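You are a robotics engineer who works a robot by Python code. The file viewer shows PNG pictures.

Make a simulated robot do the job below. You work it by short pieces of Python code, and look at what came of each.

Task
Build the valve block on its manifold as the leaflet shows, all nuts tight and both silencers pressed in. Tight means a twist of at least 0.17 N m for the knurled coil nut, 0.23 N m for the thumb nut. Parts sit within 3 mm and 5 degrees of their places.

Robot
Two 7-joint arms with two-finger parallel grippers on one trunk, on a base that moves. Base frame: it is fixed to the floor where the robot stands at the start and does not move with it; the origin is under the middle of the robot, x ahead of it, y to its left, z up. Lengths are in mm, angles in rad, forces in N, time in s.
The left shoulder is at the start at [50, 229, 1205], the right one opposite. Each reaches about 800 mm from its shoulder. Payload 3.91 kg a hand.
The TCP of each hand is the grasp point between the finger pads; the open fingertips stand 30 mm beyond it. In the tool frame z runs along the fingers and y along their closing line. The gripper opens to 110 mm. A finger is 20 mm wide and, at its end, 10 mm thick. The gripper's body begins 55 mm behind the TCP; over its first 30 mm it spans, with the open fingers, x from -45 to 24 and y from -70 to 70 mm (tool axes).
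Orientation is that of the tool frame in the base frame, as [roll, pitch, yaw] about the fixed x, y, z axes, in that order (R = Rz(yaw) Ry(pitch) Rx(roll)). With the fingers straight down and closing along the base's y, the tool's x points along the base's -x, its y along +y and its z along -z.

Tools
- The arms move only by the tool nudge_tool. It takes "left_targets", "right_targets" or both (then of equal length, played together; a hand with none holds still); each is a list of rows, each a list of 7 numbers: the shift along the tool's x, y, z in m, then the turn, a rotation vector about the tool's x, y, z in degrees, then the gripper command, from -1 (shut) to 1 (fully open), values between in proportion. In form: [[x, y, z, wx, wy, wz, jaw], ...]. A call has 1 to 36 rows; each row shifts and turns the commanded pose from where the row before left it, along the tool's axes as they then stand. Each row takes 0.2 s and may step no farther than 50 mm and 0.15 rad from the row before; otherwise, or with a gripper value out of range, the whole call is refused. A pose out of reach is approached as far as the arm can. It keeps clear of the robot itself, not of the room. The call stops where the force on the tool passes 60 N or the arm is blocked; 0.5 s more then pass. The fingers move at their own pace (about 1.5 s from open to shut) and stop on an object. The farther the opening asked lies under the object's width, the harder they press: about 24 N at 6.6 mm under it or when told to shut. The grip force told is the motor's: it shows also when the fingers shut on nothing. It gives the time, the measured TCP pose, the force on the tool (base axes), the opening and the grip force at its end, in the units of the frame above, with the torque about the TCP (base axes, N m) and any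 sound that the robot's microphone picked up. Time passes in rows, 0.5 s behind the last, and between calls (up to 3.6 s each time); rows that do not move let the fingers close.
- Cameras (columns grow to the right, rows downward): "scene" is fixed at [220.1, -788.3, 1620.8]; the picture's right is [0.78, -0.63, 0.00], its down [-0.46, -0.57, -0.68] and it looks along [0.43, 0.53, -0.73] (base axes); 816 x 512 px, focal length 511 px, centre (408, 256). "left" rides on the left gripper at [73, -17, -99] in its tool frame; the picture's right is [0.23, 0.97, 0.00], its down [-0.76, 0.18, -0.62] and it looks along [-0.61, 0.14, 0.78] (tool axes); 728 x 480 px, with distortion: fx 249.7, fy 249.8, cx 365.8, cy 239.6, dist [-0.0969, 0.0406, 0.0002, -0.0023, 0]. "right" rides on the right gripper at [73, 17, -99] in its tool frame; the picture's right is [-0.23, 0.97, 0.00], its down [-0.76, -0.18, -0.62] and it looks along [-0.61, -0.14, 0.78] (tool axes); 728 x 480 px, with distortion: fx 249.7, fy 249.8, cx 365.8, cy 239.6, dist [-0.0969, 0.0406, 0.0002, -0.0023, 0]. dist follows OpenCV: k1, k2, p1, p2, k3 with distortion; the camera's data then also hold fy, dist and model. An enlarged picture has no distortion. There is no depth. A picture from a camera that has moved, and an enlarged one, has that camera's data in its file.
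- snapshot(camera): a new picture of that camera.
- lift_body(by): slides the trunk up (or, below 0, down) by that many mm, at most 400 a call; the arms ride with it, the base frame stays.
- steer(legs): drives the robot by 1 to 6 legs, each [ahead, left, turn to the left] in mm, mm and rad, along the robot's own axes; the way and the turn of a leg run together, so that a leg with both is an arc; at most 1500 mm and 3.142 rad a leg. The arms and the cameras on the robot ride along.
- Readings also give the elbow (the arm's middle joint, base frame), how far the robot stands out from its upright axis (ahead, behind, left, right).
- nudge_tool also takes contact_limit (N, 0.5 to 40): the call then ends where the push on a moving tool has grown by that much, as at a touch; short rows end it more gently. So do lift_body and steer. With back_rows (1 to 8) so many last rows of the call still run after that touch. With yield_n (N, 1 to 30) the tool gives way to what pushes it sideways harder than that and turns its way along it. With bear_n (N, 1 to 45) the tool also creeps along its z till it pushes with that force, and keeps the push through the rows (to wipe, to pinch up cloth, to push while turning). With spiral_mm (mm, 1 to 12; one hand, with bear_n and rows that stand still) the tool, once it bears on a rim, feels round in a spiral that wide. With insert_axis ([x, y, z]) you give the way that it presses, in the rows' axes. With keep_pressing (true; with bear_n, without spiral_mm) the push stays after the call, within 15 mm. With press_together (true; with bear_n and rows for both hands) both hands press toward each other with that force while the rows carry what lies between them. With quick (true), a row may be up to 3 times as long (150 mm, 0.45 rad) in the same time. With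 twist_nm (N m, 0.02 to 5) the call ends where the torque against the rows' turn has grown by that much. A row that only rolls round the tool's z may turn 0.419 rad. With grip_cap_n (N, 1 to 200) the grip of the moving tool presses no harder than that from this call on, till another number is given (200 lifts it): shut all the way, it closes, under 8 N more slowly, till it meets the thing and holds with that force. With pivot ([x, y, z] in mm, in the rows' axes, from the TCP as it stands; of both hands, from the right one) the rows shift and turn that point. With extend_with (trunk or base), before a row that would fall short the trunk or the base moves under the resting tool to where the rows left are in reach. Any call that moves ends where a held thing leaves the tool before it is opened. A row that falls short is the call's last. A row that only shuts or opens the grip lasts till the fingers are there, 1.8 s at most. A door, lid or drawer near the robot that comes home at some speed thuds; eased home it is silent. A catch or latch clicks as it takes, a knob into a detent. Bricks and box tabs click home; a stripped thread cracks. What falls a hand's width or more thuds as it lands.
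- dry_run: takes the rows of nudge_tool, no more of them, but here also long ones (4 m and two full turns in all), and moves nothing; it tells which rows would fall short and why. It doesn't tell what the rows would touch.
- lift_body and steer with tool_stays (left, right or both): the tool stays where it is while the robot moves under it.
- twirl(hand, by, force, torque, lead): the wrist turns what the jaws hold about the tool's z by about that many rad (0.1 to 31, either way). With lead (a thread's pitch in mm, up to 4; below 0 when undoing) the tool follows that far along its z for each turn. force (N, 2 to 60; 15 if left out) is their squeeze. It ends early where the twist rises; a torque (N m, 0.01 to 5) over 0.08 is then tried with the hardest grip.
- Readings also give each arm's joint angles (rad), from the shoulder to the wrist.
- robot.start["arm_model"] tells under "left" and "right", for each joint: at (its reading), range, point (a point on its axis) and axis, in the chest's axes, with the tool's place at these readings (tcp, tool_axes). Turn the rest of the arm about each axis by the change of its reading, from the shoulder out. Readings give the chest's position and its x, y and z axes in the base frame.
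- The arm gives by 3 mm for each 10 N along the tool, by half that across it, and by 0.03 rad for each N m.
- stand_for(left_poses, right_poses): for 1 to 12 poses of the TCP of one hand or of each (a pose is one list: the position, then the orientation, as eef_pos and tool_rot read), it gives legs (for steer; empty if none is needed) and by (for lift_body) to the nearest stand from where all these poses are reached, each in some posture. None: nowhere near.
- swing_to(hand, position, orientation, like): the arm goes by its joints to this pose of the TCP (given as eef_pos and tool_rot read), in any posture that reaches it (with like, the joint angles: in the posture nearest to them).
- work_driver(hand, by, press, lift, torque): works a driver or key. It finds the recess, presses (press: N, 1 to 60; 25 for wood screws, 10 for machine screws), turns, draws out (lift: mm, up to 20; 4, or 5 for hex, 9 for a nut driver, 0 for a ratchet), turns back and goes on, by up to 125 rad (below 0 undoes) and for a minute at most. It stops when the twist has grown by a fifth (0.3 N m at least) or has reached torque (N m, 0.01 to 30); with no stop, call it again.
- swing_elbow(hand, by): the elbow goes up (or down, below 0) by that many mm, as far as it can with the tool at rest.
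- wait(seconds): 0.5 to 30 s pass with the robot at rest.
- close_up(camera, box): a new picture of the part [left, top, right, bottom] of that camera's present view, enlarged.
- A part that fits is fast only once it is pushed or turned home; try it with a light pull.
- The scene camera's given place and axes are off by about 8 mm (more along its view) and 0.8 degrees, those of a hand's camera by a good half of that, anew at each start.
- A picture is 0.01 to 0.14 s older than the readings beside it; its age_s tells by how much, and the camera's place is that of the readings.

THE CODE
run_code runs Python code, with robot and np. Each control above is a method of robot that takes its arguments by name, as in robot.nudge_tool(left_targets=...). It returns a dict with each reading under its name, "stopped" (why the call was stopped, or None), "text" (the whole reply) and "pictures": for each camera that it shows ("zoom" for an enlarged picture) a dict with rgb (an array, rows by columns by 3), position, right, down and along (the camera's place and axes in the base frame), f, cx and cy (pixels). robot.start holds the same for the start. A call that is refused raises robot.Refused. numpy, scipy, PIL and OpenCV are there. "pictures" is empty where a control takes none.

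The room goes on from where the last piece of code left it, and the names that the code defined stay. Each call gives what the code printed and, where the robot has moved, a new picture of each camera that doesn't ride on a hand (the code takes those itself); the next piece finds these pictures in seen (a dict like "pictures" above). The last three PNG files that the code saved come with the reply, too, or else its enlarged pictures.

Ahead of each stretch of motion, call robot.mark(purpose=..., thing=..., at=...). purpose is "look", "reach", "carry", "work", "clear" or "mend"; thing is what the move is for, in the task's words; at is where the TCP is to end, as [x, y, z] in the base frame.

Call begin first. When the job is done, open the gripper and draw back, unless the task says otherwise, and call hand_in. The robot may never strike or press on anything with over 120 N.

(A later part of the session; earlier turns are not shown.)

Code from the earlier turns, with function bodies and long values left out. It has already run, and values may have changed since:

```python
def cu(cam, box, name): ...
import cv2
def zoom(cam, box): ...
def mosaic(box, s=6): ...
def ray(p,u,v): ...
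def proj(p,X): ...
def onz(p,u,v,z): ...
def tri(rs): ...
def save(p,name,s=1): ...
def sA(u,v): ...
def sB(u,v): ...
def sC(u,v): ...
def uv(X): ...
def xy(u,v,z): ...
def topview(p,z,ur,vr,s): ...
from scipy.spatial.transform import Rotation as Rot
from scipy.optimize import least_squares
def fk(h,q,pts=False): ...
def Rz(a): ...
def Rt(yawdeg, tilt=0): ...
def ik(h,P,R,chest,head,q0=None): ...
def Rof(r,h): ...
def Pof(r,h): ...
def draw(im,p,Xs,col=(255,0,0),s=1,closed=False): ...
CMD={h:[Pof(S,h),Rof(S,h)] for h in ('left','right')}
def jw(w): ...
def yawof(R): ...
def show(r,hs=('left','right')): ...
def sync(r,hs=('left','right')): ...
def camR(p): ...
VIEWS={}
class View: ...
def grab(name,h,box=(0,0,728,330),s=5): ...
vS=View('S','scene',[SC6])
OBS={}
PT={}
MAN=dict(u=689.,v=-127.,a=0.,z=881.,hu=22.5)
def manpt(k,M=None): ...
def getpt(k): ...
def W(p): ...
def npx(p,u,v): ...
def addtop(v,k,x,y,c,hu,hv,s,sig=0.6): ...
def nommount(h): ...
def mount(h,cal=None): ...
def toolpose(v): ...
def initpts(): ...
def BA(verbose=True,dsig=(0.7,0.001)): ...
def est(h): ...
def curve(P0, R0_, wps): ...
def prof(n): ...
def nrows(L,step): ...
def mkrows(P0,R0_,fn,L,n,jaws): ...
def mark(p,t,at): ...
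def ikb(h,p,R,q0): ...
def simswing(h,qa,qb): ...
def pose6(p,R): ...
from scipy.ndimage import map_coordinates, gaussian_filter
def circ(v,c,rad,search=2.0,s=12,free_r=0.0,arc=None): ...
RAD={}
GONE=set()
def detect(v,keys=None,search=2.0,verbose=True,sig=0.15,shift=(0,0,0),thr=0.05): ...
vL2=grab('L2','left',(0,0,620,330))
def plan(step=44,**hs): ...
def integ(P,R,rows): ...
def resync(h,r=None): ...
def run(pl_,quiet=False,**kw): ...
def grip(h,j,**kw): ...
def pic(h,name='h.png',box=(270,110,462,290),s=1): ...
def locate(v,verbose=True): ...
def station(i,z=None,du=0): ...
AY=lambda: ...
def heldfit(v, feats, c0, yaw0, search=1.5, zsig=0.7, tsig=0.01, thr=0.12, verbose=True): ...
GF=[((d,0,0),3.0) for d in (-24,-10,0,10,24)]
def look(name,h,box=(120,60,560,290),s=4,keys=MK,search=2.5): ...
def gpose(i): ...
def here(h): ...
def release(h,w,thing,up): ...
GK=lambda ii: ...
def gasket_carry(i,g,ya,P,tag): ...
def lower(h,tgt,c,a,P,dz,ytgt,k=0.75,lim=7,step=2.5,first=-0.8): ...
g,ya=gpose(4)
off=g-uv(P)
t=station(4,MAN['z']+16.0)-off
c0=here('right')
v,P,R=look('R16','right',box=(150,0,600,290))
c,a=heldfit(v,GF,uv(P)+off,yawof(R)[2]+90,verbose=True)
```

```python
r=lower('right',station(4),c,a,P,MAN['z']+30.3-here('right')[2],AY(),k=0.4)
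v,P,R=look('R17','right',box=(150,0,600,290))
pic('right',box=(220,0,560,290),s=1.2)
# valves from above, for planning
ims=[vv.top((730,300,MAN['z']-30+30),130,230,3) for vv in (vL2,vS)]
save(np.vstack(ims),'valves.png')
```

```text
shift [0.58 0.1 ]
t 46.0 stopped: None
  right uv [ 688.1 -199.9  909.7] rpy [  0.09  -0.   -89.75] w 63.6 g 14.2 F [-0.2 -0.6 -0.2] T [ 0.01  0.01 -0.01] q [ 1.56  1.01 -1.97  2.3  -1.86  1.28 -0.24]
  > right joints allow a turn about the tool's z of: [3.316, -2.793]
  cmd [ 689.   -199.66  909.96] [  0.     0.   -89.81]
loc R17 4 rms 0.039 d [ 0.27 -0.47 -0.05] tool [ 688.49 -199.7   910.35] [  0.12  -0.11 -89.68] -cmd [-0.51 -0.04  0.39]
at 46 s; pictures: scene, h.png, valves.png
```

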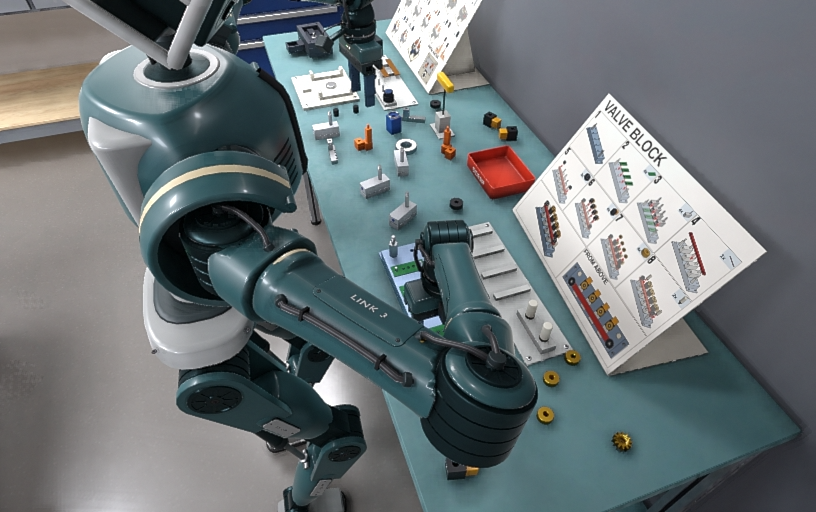

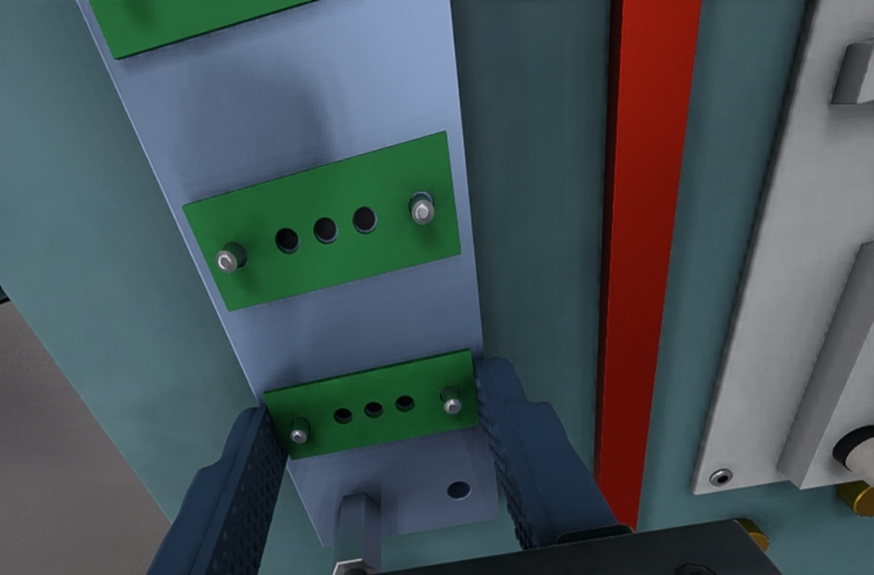

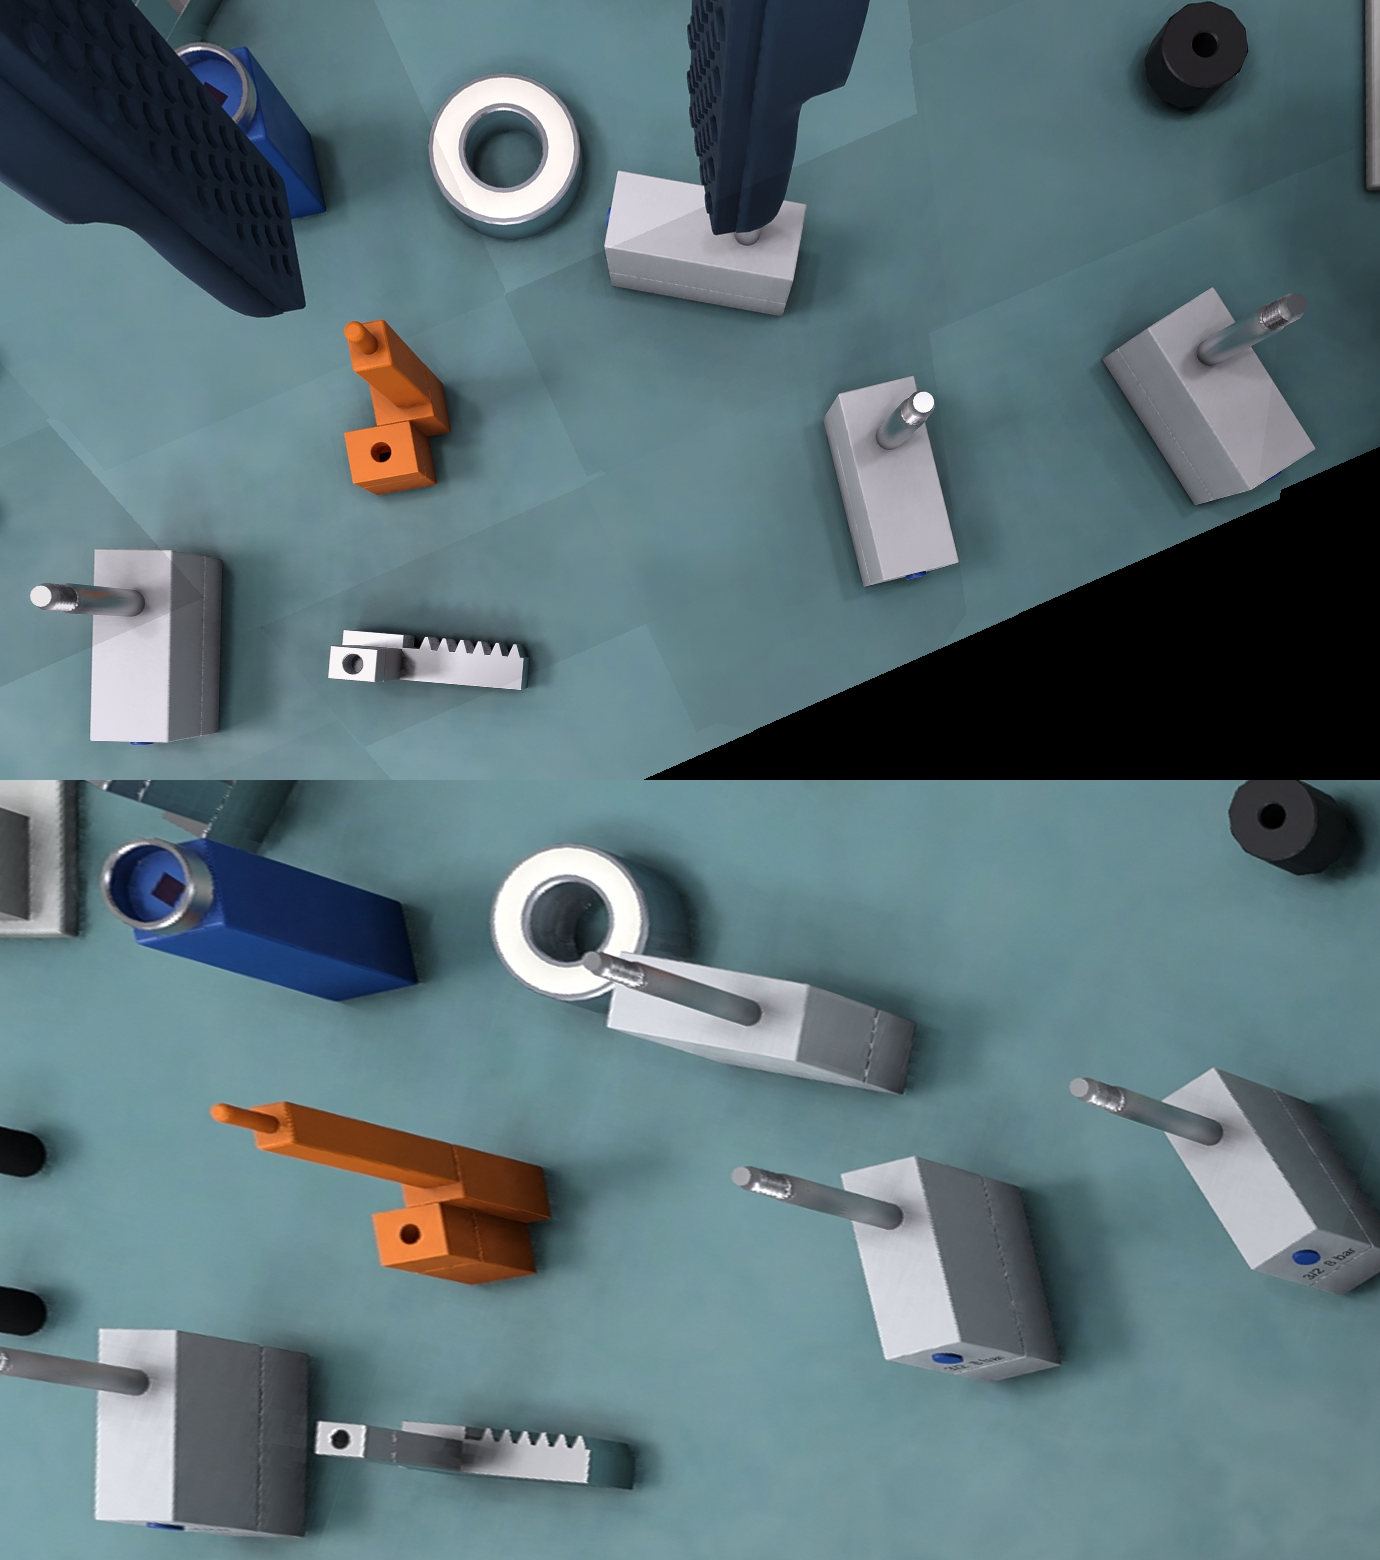

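```python
def edgeobs(v,segs,c,rpy,search,spacing=3.0):
    Rm=Rot.from_euler('xyz',np.radians(rpy)).as_matrix();Ls=[];Ts=[];ids=[]
    for j,(a,b) in enumerate(segs):
        a=np.array(a,float);b=np.array(b,float);L_=np.linalg.norm(b-a);n=max(1,int(L_/spacing))
        for t in (np.arange(n)+.5)/n: Ls.append(a+(b-a)*t);Ts.append((b-a)/L_);ids.append(j)
    Ls=np.array(Ls);Ts=np.array(Ts);ids=np.array(ids)
    X=W(c+Ls@Rm.T);o,R=v.pose();dep=(X-o)@R[:,2]
    n0=v.n(X);t=v.n(W(c+(Ls+0.1*Ts)@Rm.T))-n0;t/=np.linalg.norm(t,axis=1)[:,None];m=np.c_[-t[:,1],t[:,0]]
    ss=np.arange(-search-0.4,search+0.41,0.04);acc=0
    for k in (-.8,-.4,0,.4,.8):
        g=n0[:,None]+(m[:,None]*ss[None,:,None]+t[:,None]*k)/dep[:,None,None]
        acc=acc+v.sample_n(g).astype(float)/5
    bad=(acc.sum(2)<1).any(1)
    gr=np.linalg.norm(gaussian_filter(np.sqrt(acc+5),(0,2.5,0),order=(0,1,0)),axis=2)
    gr[:,:10]=0;gr[:,-10:]=0
    i=(gr*np.exp(-0.5*(ss/(search*1.2))**2)).argmax(1);q=gr[np.arange(len(i)),i]
    ok=(q>0.035)&~bad&(i>10)&(i<len(ss)-11)
    return Ls[ok],(n0+m*(ss[i]/dep)[:,None])[ok],m[ok],dep[ok],ids[ok]
def edgefit(vs,segs,c0,rpy0,sig=(3,3,0.7,0.6,0.6,5),searches=(2.0,0.8,0.4),verbose=True,name=None):
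    vs=vs if isinstance(vs,list) else [vs]
    x0=np.r_[c0,rpy0].astype(float);x=x0.copy()
    for se in searches:
        ob=[edgeobs(v,segs[v.name] if isinstance(segs,dict) else segs,x[:3],x[3:],se) for v in vs]
        def f(x,raw=False):
            Rm=Rot.from_euler('xyz',np.radians(x[3:])).as_matrix()
            e=np.concatenate([((v.n(W(x[:3]+L_@Rm.T))-N)*m).sum(1)*dep for v,(L_,N,m,dep,_) in zip(vs,ob)])
            if raw: return e
            k=se/4;e=k*np.sign(e)*np.sqrt(np.log1p((e/k)**2))/0.1
            return np.r_[e,(x-x0)/np.array(sig)]
        x=least_squares(f,x).x
    e=f(x,True)
    if verbose: print('edgefit',x[:3].round(2),x[3:].round(2),'n',len(e),'inl',(np.abs(e)<0.15).sum(),'med',np.median(np.abs(e)).round(3))
    return x[:3],x[3:]
def overlay(v,items,c,half,s=1100,name='o.png',gain=1.3):
    # pinhole crop about bench point c; items: (segs,centre,rpy)
    n0=v.n(W(c));o,R=v.pose();dep=(W(c)-o)@R[:,2];hw=np.array(half)/dep;k=s/2/hw[0]
    Wd,Hd=int(2*hw[0]*k),int(2*hw[1]*k)
    g=np.stack(np.meshgrid((np.arange(Wd)+.5)/k-hw[0],(np.arange(Hd)+.5)/k-hw[1]),-1)+n0
    im=np.clip(v.sample_n(g)*gain,0,255).astype(np.uint8)
    for segs,cc,rpy in items:
        Rm=Rot.from_euler('xyz',np.radians(rpy)).as_matrix()
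        for a,b in segs:
            q=(v.n(W(np.array(cc)+np.array([a,b],float)@Rm.T))-n0+hw)*k-0.5
            cv2.line(im,tuple(np.round(q[0]*16).astype(int)),tuple(np.round(q[1]*16).astype(int)),(255,40,40),1,cv2.LINE_AA,4)
    if name: save(im,name)
    return im
def rectsegs(a,b,z=0,x0=0): return [((x0-a,-b,z),(x0+a,-b,z)),((x0+a,-b,z),(x0+a,b,z)),((x0+a,b,z),(x0-a,b,z)),((x0-a,b,z),(x0-a,-b,z))]
def circsegs(r,z=0,x0=0,y0=0,a0=0,a1=360,n=24):
    an=np.radians(np.linspace(a0,a1,n+1));k=1/np.cos((an[1]-an[0])/2);P_=[(x0+r*k*np.cos(t),y0+r*k*np.sin(t),z) for t in an];return list(zip(P_[:-1],P_[1:]))
VAL={}
for k,(u_,v_,y_) in dict(v1=(730.5,119.5,32.5),v2=(700.7,230.5,13.6),v3=(784.8,294.8,-100),v4=(645,486.2,-1.2)).items():
    c,a=edgefit([vL2,vS],rectsegs(32,13),(u_,v_,880),(0,0,y_),sig=(3,3,2,.01,.01,5),searches=(1.5,0.8));VAL[k]=(c,a[2])
CMD['right']=[(P+CMD['right'][0])/2,Rot.from_matrix([R,CMD['right'][1]]).mean().as_matrix()]
release('right',72,'gasket',20)
c,ya=VAL['v1'];t=c+[0,0,12];c0=here('right')
c2,y2=VAL['v2']
pl_=plan(step=44,right=dict(wps=[(c0+[0,2,35],Rt(-88)),((705,-100,985),Rt(-45)),(t+[0,-8,85],Rt(ya-4)),(t+[0,0,45],Rt(ya)),(t,Rt(ya))],jaw=jw(44),at=0.3))
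print(len(pl_['right_targets']),robot.dry_run(**pl_)['text'])
mark('reach','valve',t)
r=run(pl_)
v=grab('R18','right',(100,0,600,290),s=4)
P,R=toolpose(v)
VS=rectsegs(32,13)
cc,a=edgefit(v,VS,c,(0,0,ya),sig=(3,3,.5,.2,.2,5))
print('valve-tool',(cc-uv(P)).round(2),a[2]-yawof(R)[2])
overlay(v,[(VS,cc,a)],cc,(60,50));
```

```text
edgefit [730.58 119.29 879.36] [-0.    0.   32.56] n 111 inl 98 med 0.056
edgefit [700.77 230.33 879.24] [-0.    0.   13.69] n 111 inl 95 med 0.053
edgefit [784.95 294.79 879.19] [  -0.      0.   -100.16] n 108 inl 91 med 0.081
edgefit [645.04 487.45 877.9 ] [ 0.    0.   -1.13] n 112 inl 86 med 0.06
21 every row is in reach
t 51.2 stopped: None
  right uv [733.8 117.6 892.9] rpy [-3.000e-02  2.300e-01  3.247e+01] w 43.3 g 0.0 F [-0.5 -0.3  0. ] T [-0.    0.01  0.02] q [ 1.48 -0.1  -1.86  1.49 -1.64  1.28 -2.09]
  > right joints allow a turn about the tool's z of: [5.061, -0.873]
  cmd [730.58 119.29 891.36] [ 0.    0.   32.56]
edgefit [731.21 119.2  880.05] [-0.1   0.16 32.56] n 54 inl 35 med 0.082
valve-tool [ -1.66   0.27 -11.81] 0.0278871010039623
at 51 s; pictures: scene, o.png
```

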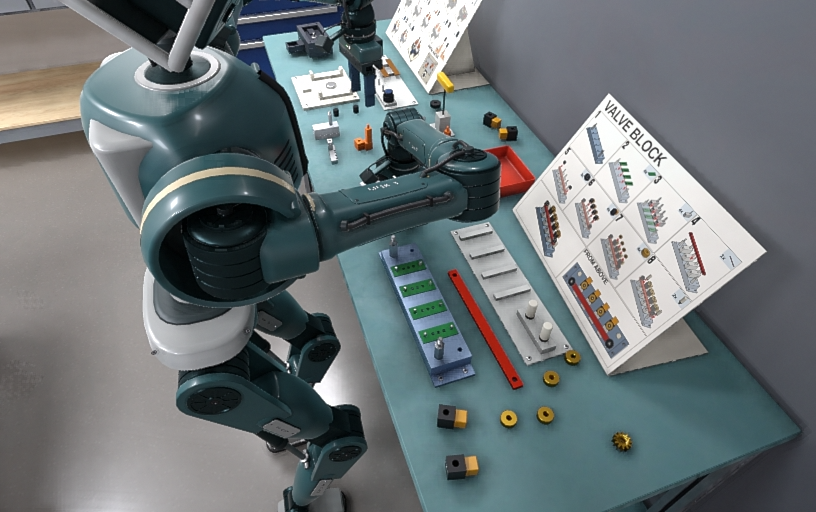

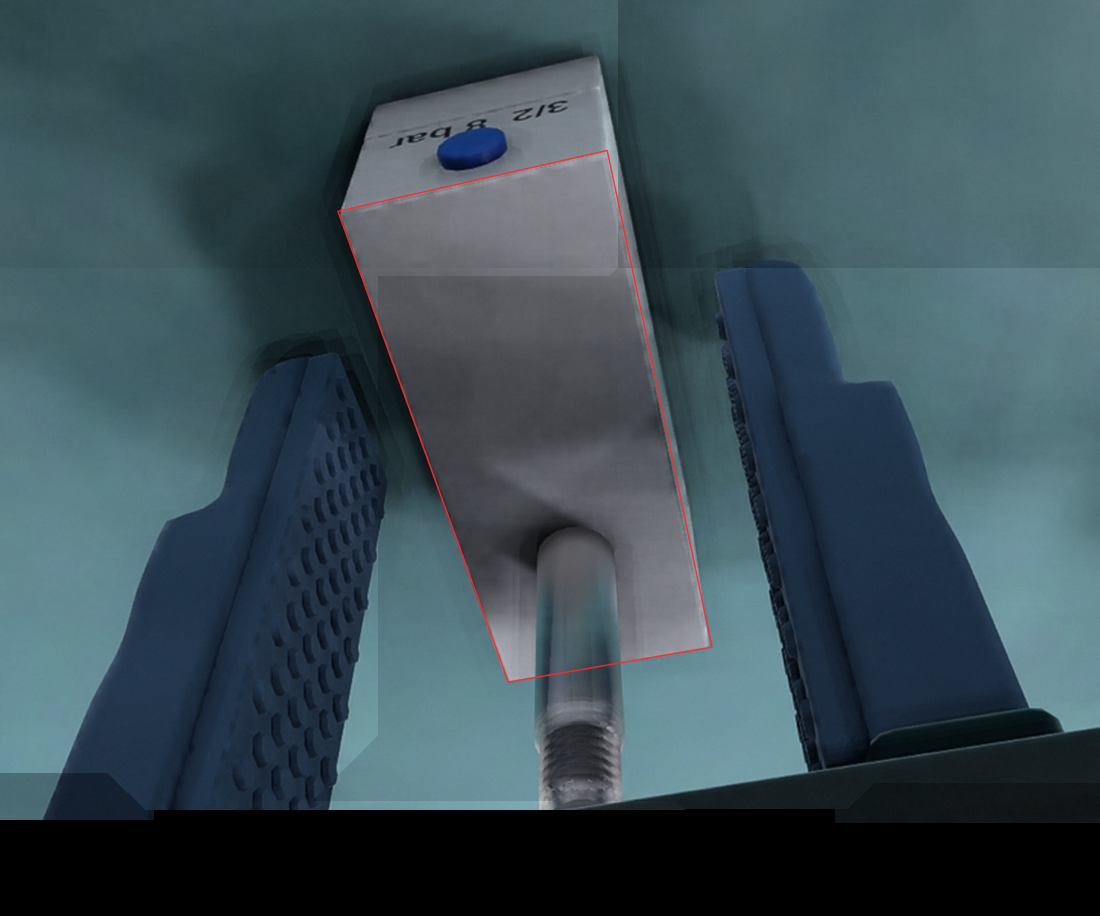

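```python
def sample_n(s,n):
    out=np.zeros(n.shape[:2]+(3,));ws=np.zeros(n.shape[:2])
    for p in s.tiles:
        q=(n*p['f']+np.array([p['cx'],p['cy']])-0.5).astype(np.float32)
        H,W_=p['rgb'].shape[:2]
        mx=np.minimum(q[...,0],W_-1-q[...,0]);my=np.minimum(q[...,1],H-1-q[...,1])
        w=np.clip((mx-1)/110,0,1)*np.clip((my-1)/90,0,1)*(p['f']/1000)**4
        if (w>0).any():
            out+=cv2.remap(p['rgb'],q[...,0],q[...,1],cv2.INTER_CUBIC)*w[...,None];ws+=w
    return np.clip(out/np.maximum(ws,1e-12)[...,None]+0.5*(ws>0)[...,None],0,255).astype(np.uint8)
View.sample_n=sample_n
r=grip('right',-1,grip_cap_n=25)
v=grab('R19','right',(280,100,470,300),s=4)
P,R=toolpose(v)
def vsegs(a=32,b=13,H=30):
    return [((-a,-b,0),(-a,b,0)),((-a,-b,0),(-12,-b,0)),((-a,b,0),(-12,b,0)),((a,-b,0),(a,-7,0)),((a,b,0),(a,4,0)),((-a,-b,-H),(-a,b,-H)),((-a,-b,0),(-a,-b,-H)),((-a,b,0),(-a,b,-H))]
cc=uv(P)+Rz(np.radians(ya))@np.array([-1.25,0,-12])
for b_,H in ((13,30),(12.5,30),(13,29),(12.75,29.5)):
    c1,a1=edgefit(v,vsegs(32,b_,H),cc,(0,0,ya),sig=(3,3,2,.3,.3,5))
c1,a1=edgefit(v,vsegs(),cc,(0,0,ya),sig=(3,3,2,.3,.3,5))
print(Rz(-np.radians(ya))@(c1-uv(P)))
overlay(v,[(vsegs(),c1,a1)],c1,(45,45));
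# seated gasket holes from the scene camera and earlier hand views
for i in (1,2,3,4):
    for nm,du in (('n',-10),('m',0),('f',10)):
        k=f'q{i}{nm}';RAD[k]=3.0;PT[k]=station(i,MAN['z']+3,du)
QK=lambda ii:[f'q{i}{c}' for i in ii for c in 'nmf']
for nm,ii in (('R9',(1,)),('R10',(1,)),('R12',(1,2)),('R13',(1,2)),('R16',(3,)),('R17',(3,))):
    detect(VIEWS[nm],QK(ii),search=0.9,thr=0.25)
```

```text
t 52.0 stopped: None
  right uv [733.7 117.8 892.8] rpy [-3.000e-02  2.300e-01  3.235e+01] w 25.6 g 23.7 F [-0.   0.3  0.1] T [0.02 0.02 0.  ] q [ 1.48 -0.1  -1.86  1.49 -1.64  1.28 -2.09]
  > right joints allow a turn about the tool's z of: [5.061, -0.873]
  cmd [730.58 119.29 891.36] [ 0.    0.   32.56]
edgefit [730.16 118.7  883.76] [-0.52 -0.79 32.82] n 48 inl 33 med 0.041
edgefit [729.25 118.33 886.52] [-0.62 -1.12 32.63] n 47 inl 32 med 0.07
edgefit [730.02 118.68 883.91] [-0.17 -0.29 32.74] n 44 inl 31 med 0.048
edgefit [729.47 118.55 885.46] [-0.48 -0.83 32.83] n 44 inl 34 med 0.055
edgefit [730.16 118.7  883.76] [-0.52 -0.79 32.82] n 48 inl 33 med 0.041
[-2.50935253  0.98220374 -8.02037789]
R9 q1n -0.48,-0.45 r2.97 q1.26; q1m -0.53,-0.49 r2.97 q1.35; q1f -0.58,-0.50 r2.98 q1.26
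R10 q1n -0.56,-0.49 r2.96 q1.31; q1m -0.60,-0.49 r2.97 q1.38; q1f -0.65,-0.51 r2.98 q1.29
R12 q1n -0.50,-0.62 r2.98 q1.49; q1m -0.53,-0.64 r2.98 q1.36; q1f -0.58,-0.66 r2.97 q1.41; q2n -0.62,0.23 r2.98 q1.46; q2m -0.67,0.10 r2.97 q1.37; q2f -0.69,-0.03 r2.98 q1.35
R13 q1n -0.48,-0.69 r2.98 q1.48; q1m -0.52,-0.70 r2.98 q1.39; q1f -0.54,-0.70 r2.98 q1.46; q2n -0.62,0.16 r2.98 q1.45; q2m -0.68,0.03 r2.97 q1.44; q2f -0.70,-0.10 r2.98 q1.37
R16 q3n 0.31,-0.09 r2.98 q1.17; q3m 0.25,0.00 r2.99 q0.89; q3f -0.01,0.43 r2.69 q1.03
R17 q3n 0.31,-0.08 r2.98 q1.36; q3m 0.25,0.05 r2.99 q1.0; q3f 0.06,0.15 r2.89 q0.95
at 52 s; pictures: scene, o.png
```

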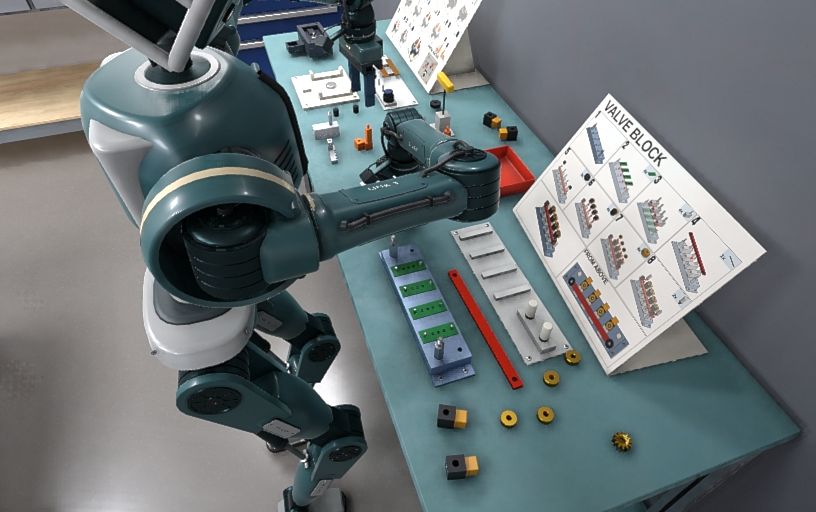

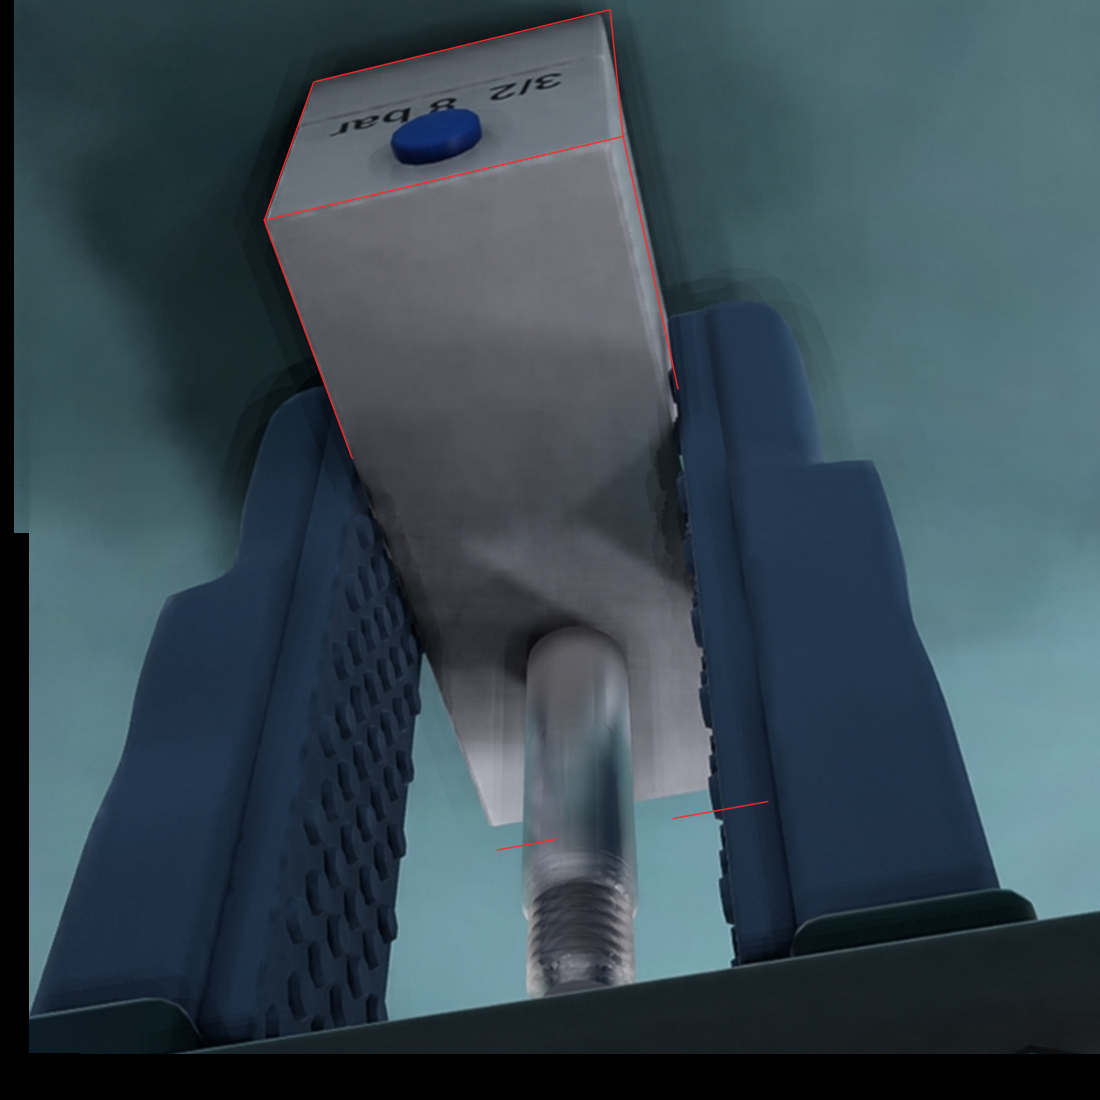

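```python
def vsegs(sg=1,a=32,b=13,H=30):
    b=b*sg
    return [((-a,-b,0),(-a,b,0)),((-a,-b,0),(-12,-b,0)),((14,-b,0),(a,-b,0)),((a,-b,0),(a,-0.72*b,0)),((a,0.8*b,0),(a,0.25*b,0)),((-a,-b,-H),(-a,b,-H)),((-a,-b,0),(-a,-b,-H)),((-a,b,-H),(-14,b,-H))]
for H in (30,29.5,29):
    c1,a1=edgefit(v,vsegs(H=H),cc,(0,0,ya),sig=(3,3,2,.05,.05,5),searches=(1.2,0.6,0.4))
    print(H,Rz(-np.radians(ya))@(c1-uv(P)))
c1,a1=edgefit(v,vsegs(),cc,(0,0,ya),sig=(3,3,2,.05,.05,5),searches=(1.2,0.6,0.4))
overlay(v,[(vsegs(),c1,a1)],c1,(45,45),s=900);
for key in [('R16','q3f'),('R17','q3f')]: OBS.pop(key,None)
BA()
for k in QK((1,2,3)): print(k,PT[k].round(2))
```

```text
edgefit [732.14 118.57 879.33] [ 1.000e-02 -2.000e-02  3.291e+01] n 47 inl 42 med 0.035
30 [ -0.90993959  -0.19409993 -12.45219968]
edgefit [731.97 118.54 879.51] [ 0.000e+00 -1.000e-02  3.291e+01] n 46 inl 42 med 0.044
29.5 [ -1.06839009  -0.12816574 -12.27066586]
edgefit [731.78 118.48 879.72] [ 0.   -0.   32.93] n 46 inl 38 med 0.054
29 [ -1.26472784  -0.07838669 -12.06248875]
edgefit [732.14 118.57 879.33] [ 1.000e-02 -2.000e-02  3.291e+01] n 47 inl 42 med 0.035
left [ 0.89 -1.17  9.45] [ 0.447  0.234 -0.413] sd [0.42 0.51 0.73] [0.077 0.062 0.064]
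right [ 1.38 -1.08 -2.04] [-0.253  0.875  0.004] sd [0.25 0.4  0.6 ] [0.062 0.047 0.051]
scene [-3.82 -1.56 24.32] [ 0.053  0.026 -0.544] sd [1.01 0.94 0.72] [0.049 0.062 0.063]
{'u': 688.2655, 'v': -120.0544, 'a': 0.0035, 'z': 879.5138, 'hu': 21.9183} [0.259 0.243 0.001 0.668 0.041]
L0 23 rms 0.18 d [-0.5   0.07 -0.17] [0.5 0.4 0.3]
L1 38 rms 0.1 d [ 0.11  0.21 -0.09] [-0.5  0.1 -0.4]
L2 8 rms 0.02 d [ 0.35  0.26 -0.14] [ 0.1 -0.3  0.3]
R0 23 rms 0.14 d [-0.33  0.49 -0.18] [ 0.1 -0.3  1. ]
R1 44 rms 0.06 d [ 0.27 -0.47  0.59] [0.3 0.4 0.2]
R10 11 rms 0.03 d [-1.17  0.52 -0.14] [ 0.5  0.1 -0.7]
R11 7 rms 0.02 d [ 0.14  0.12 -0.21] [ 0.1  0.  -0.1]
R12 11 rms 0.02 d [0.02 0.09 0.39] [-0.  -0.1  0. ]
R13 11 rms 0.04 d [ 1.29 -0.31  0.84] [-1.3 -0.1  1. ]
R14 6 rms 0.01 d [ 0.72 -0.1   0.52] [-0.1 -0.1  0. ]
R15 5 rms 0.01 d [-0.23  0.29 -0.67] [ 0.2 -0.   0.1]
R16 6 rms 0.02 d [-0.88 -0.12  0.55] [-0.1  0.3 -0.2]
R17 6 rms 0.04 d [ 0.34 -0.27 -0.08] [-0.2 -0.1 -0.4]
R2 28 rms 0.08 d [-0.45 -0.08  0.34] [ 0.2 -0.2 -1.5]
R3 13 rms 0.01 d [-0.29 -0.35  0.67] [-0.2  0.1 -0.3]
R4 9 rms 0.01 d [-0.19 -0.47  0.62] [-0.3  0.1 -0.1]
R5 10 rms 0.03 d [ 0.21  0.19 -1.71] [ 0.9 -0.1  0.4]
R6 10 rms 0.02 d [-0.17 -0.46 -0.45] [0.1 0.1 0.2]
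R7 10 rms 0.01 d [ 0.41 -0.03  0.14] [ 0.1 -0.2 -0.1]
R8 8 rms 0.02 d [ 0.14 -0.11 -0.14] [-0.3  0.1  0.3]
R9 11 rms 0.04 d [ 0.24  0.46 -0.64] [-0.2  0.   0.2]
S 51 rms 0.1 d [-0.  0. -0.] [-0. -0.  0.]
worst [('L0', 'n1', array([0.05, 0.85])), ('S', 'stud1', array([0.04, 0.65])), ('L1', 'p2n', array([-0.05, -0.53])), ('L1', 'sNR', array([-0.51, -0.12]))]
q1n [677.75 -42.43 881.97]
q1m [687.73 -42.42 882.01]
q1f [697.72 -42.4  882.02]
q2n [678.23 -93.56 881.11]
q2m [688.22 -93.68 881.21]
q2f [698.26 -93.79 881.27]
q3n [ 678.73 -146.13  882.8 ]
q3m [ 688.46 -146.2   881.45]
q3f [ 698.24 -146.05  882.66]
at 52 s; pictures: o.png
```

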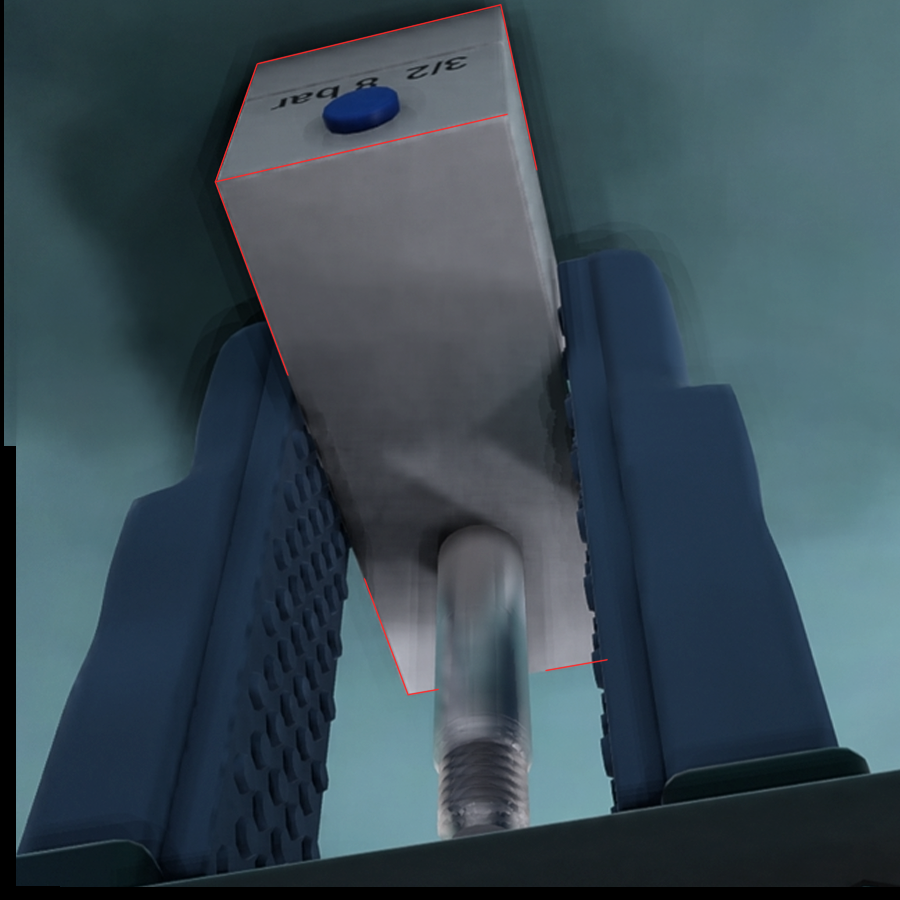

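```python
def setz(k,z):
    X=[uv(VIEWS[a].onz(n,z)) for (a,b),(n,s) in OBS.items() if b==k]
    if X: PT[k]=np.mean(X,0)
    else: PT[k][2]=z
for k in QK((1,2,3,4)): setz(k,MAN['z']+2.5)
print([PT[k].round(2) for k in QK((1,2,3))])
P,R=toolpose(v)
c1,a1=edgefit(v,vsegs(),cc,(0,0,ya),sig=(3,3,2,.05,.05,5),searches=(1.2,0.6,0.4))
offl=Rz(-np.radians(a1[2]))@(c1-uv(P));dy=a1[2]-yawof(R)[2];print(offl,dy)
t=station(4,MAN['z']+43.5)-offl;c0=here('right')
mark('carry','valve',t-[0,0,11])
r=run(plan(step=38,right=dict(wps=[(c0+[0,0,30],Rt(ya)),((722,40,980),Rt(20)),((692,-165,978),Rt(AY()-dy)),(t+[0,0,16],Rt(AY()-dy)),(t,Rt(AY()-dy))])))
v,P,R=look('R20','right',box=(100,40,700,300),keys=['h1','h4']+QK((1,2,3)))
print([k for a,k in OBS if a=='R20'])
c,a=edgefit(v,vsegs(),uv(P)+offl,yawof(R)+[0,-0.2,dy],sig=(3,3,.4,.15,.15,5),searches=(1.0,0.6,0.4))
print('corr',(station(4)-c).round(2),AY()-a[2],'off',(c-uv(P)).round(2))
pins=lambda i:[(circsegs(2.5,n=12),station(i,MAN['z']+10,du),(0,0,0)) for du in (-24,24)]
overlay(v,[(vsegs(),c,a)]+pins(3)+pins(2),c+[0,15,-15],(85,55),s=1200);
```

```text
[array([677.73, -42.44, 882.01]), array([687.73, -42.42, 882.01]), array([697.73, -42.4 , 882.01]), array([677.79, -93.79, 882.01]), array([687.77, -93.88, 882.01]), array([697.79, -93.97, 882.01]), array([ 678.57, -146.26,  882.01]), array([ 688.54, -146.11,  882.01]), array([ 698.24, -146.05,  882.01])]
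edgefit [732.28 118.71 879.24] [ 1.000e-02 -3.000e-02  3.292e+01] n 47 inl 41 med 0.04
[ -0.72170003  -0.14330799 -12.54476588] 0.404019045687086
t 53.8 stopped: stopped in row 7 (right hand): the held thing left the tool; the commanded pose is now the measured one
  right uv [722.6  29.7 979.5] rpy [ 0.09 -0.17 18.25] w 0.0 g 17.4 F [0.5 0.5 0.4] T [-0.06 -0.    0.01] q [ 1.66  0.23 -1.75  1.9  -1.55  1.38 -1.8 ]
  > right joints allow a turn about the tool's z of: [4.712, -1.047]
  > stopped in row 7 (right hand): the held thing left the tool; the commanded pose is now the measured one
  cmd [722.    29.8  980.34] [ 0.16 -0.22 18.21]
loc R20 9 rms 0.09 d [ 0.21 -0.34 -1.01] tool [721.62  29.58 980.18] [ 0.22 -0.27 18.21] -cmd [-0.39 -0.22 -0.17]
['q1n', 'q1m', 'q1f', 'q2n', 'q2m', 'q2f', 'q3n', 'q3m', 'q3f']
edgefit [720.22  28.81 967.71] [ 0.22 -0.41 17.8 ] n 9 inl 8 med 0.057
corr [ -31.68 -226.86  -88.2 ] -17.59886253736853 off [ -1.4   -0.77 -12.46]
at 54 s; pictures: scene, o.png
```

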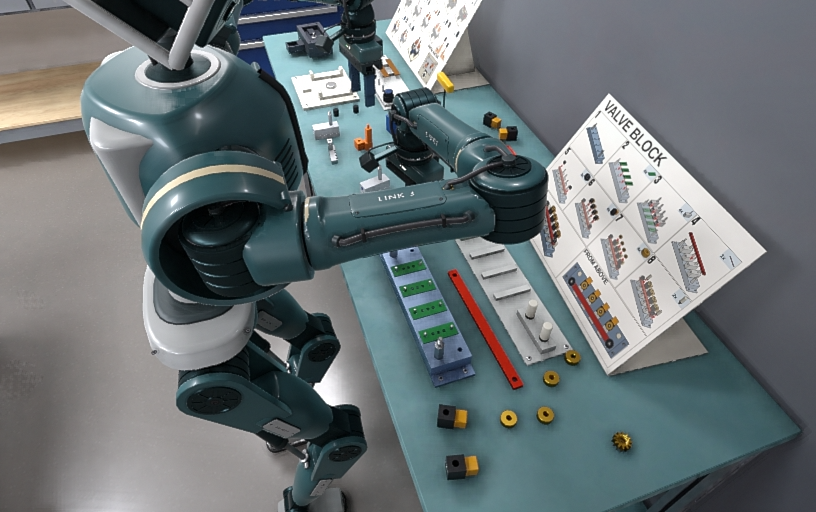

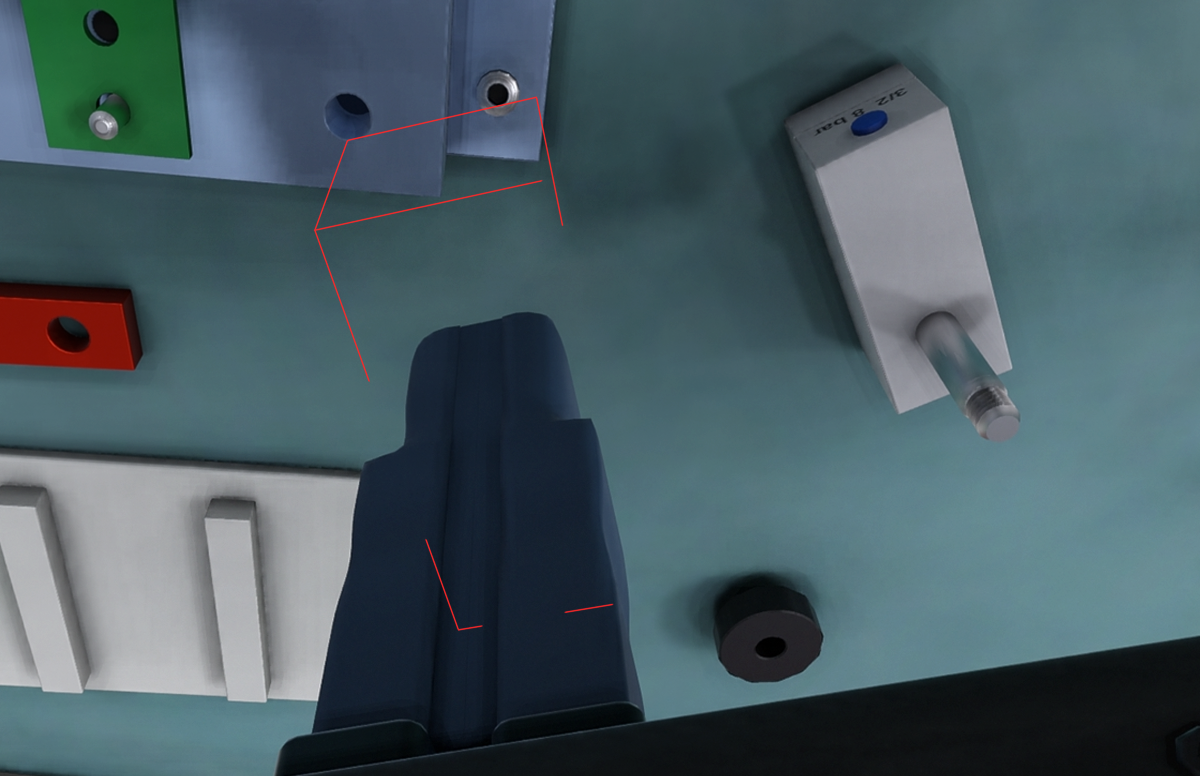

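```python
print(r['text'])
im=v.top((730,119,879.4),55,55,8)
save(im,'vtop.png')
c,a=edgefit(v,rectsegs(32,13),(732,118.6,879.4),(0,0,32.9),sig=(5,5,.3,.05,.05,8),searches=(3,1.5,0.6))
overlay(v,[(rectsegs(32,13),c,a)],c,(55,55),s=900);
```

```text
time: 53.8
left_eef_pos: [780.8, 74.8, 1058.7]
left_tool_rot: [-3.139, -0.002, 2.974]
left_ft_force: [1.0, 0.6, 0.0]
left_wrist_torque: [-0.03, 0.02, -0.03]
left_width: 60.0
left_grip_force: 0.0
left_joint angles: [1.819, 1.382, -1.662, 2.22, -1.438, 1.665, -2.122]
left_elbow: [649.7, 342.9, 1217.9]
right_eef_pos: [690.7, -214.4, 979.5]
right_tool_rot: [3.14, 0.003, 3.118]
right_ft_force: [0.6, 0.3, 0.4]
right_wrist_torque: [-0.06, 0.02, 0.01]
right_width: 0.0
right_grip_force: 17.4
right_joint angles: [1.656, 0.227, -1.752, 1.895, -1.546, 1.384, -1.799]
right_elbow: [596.0, -501.1, 1224.1]
right joints allow a turn about the tool's z of: [4.712, -1.047]
trunk travel left (down, up): [-421.0, 82.0]
robot x, y, heading: [351.5, -116.0, -0.342]
stands out: [410.0, 295.0, 595.0, 332.0]
chest position: [354.5, -112.8, 1200.6]
chest axes: [[0.9419, -0.3359, -0.0005], [0.3359, 0.9419, -0.0019], [0.0011, 0.0016, 1.0]]
stopped in row 7 (right hand): the held thing left the tool; the commanded pose is now the measured one
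edgefit [731.84 118.61 878.59] [-2.000e-02 -0.000e+00  3.285e+01] n 57 inl 48 med 0.043
at 54 s; pictures: vtop.png, o.png
```

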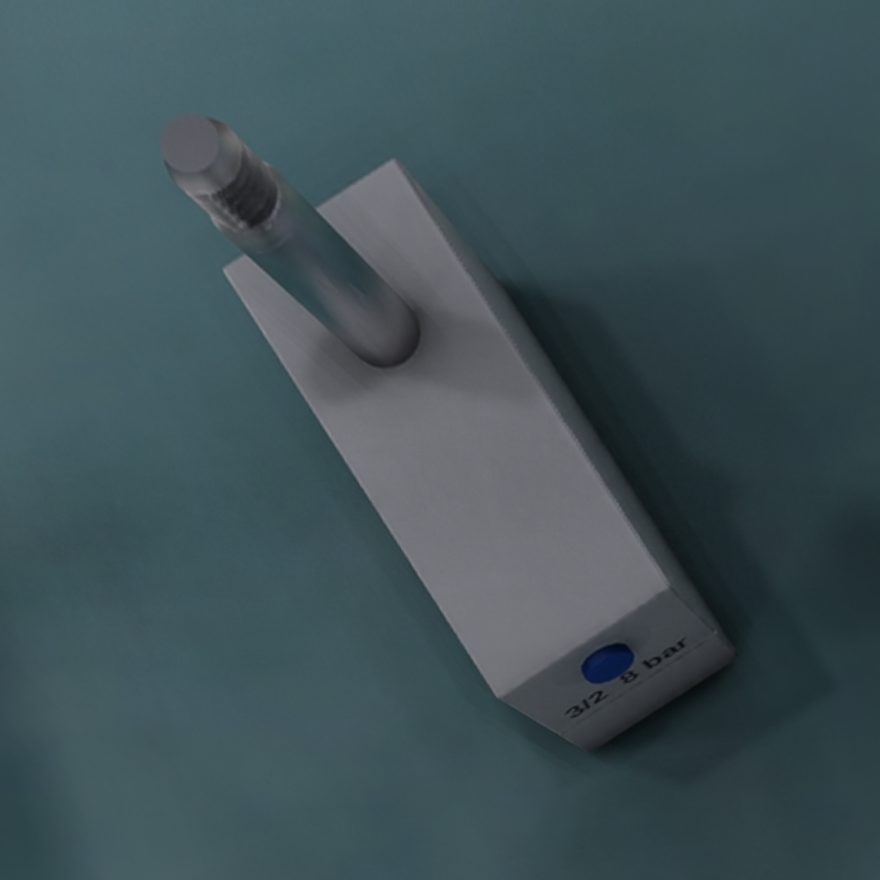

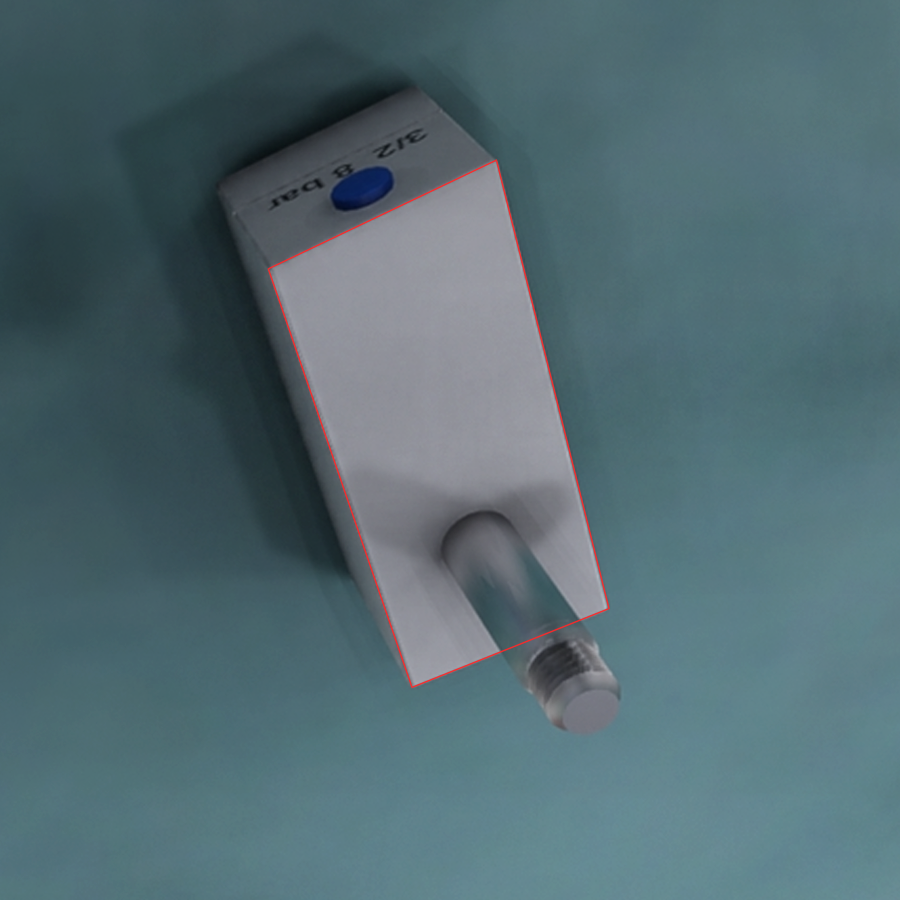

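```python
CMD['right']=[(P+CMD['right'][0])/2,R]
ya=a[2];t=np.array([c[0]-0.8,c[1]+0.4,879.3+6.5]);c0=here('right')
mark('mend','valve',t)
r=run(plan(step=22,right=dict(wps=[(t+[-2,-25,88],Rt(ya-2)),(t+[0,0,50],Rt(ya)),(t,Rt(ya))],jaw=jw(42))))
r=grip('right',-1,grip_cap_n=200)
c0=here('right')
pl_=plan(step=3,right=dict(wps=[(c0+[0,0,10],Rt(ya))]))
pl_['right_targets']+=[[0,0,0,0,0,0,-1]]*2
r=run(pl_)
v=grab('R21','right',(280,100,470,300),s=4)
P,R=toolpose(v)
cc=uv(P)+[0,0,-6.5]
c1,a1=edgefit(v,vsegs(),cc,(0,0,ya),sig=(3,3,2,.3,.3,5),searches=(2,1.2,0.6,0.4))
print(Rz(-np.radians(ya))@(c1-uv(P)))
overlay(v,[(vsegs(),c1,a1)],c1,(45,45),s=900);
```

```text
t 56.4 stopped: None
  right uv [730.3 118.6 886. ] rpy [ 0.44  0.06 32.98] w 42.1 g 0.1 F [0.7 0.7 0.6] T [0.01 0.01 0.03] q [ 1.46 -0.1  -1.86  1.5  -1.66  1.28 -2.1 ]
  > right joints allow a turn about the tool's z of: [5.585, -0.873]
  cmd [731.04 119.01 885.8 ] [ 0.    0.   32.85]
t 57.1 stopped: None
  right uv [730.3 118.6 886. ] rpy [ 0.32  0.06 33.04] w 25.5 g 24.2 F [ 0.5 -0.2 -0.7] T [-0.03  0.01  0.  ] q [ 1.46 -0.1  -1.86  1.5  -1.66  1.28 -2.1 ]
  > right joints allow a turn about the tool's z of: [5.585, -0.873]
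  cmd [731.04 119.01 885.8 ] [ 0.    0.   32.85]
t 58.8 stopped: None
  right uv [731.2 118.6 896.2] rpy [ 0.38  0.   32.93] w 25.5 g 24.3 F [ 0.1 -0.7 -1.4] T [0.02 0.03 0.03] q [ 1.48 -0.09 -1.85  1.51 -1.64  1.29 -2.09]
  > right joints allow a turn about the tool's z of: [5.061, -0.873]
  cmd [731.04 119.01 895.8 ] [ 0.    0.   32.85]
edgefit [732.55 118.82 888.31] [ 0.06  0.48 33.14] n 45 inl 45 med 0.034
[ 1.27790484  0.0116406  -6.73645842]
at 59 s; pictures: scene, o.png
```

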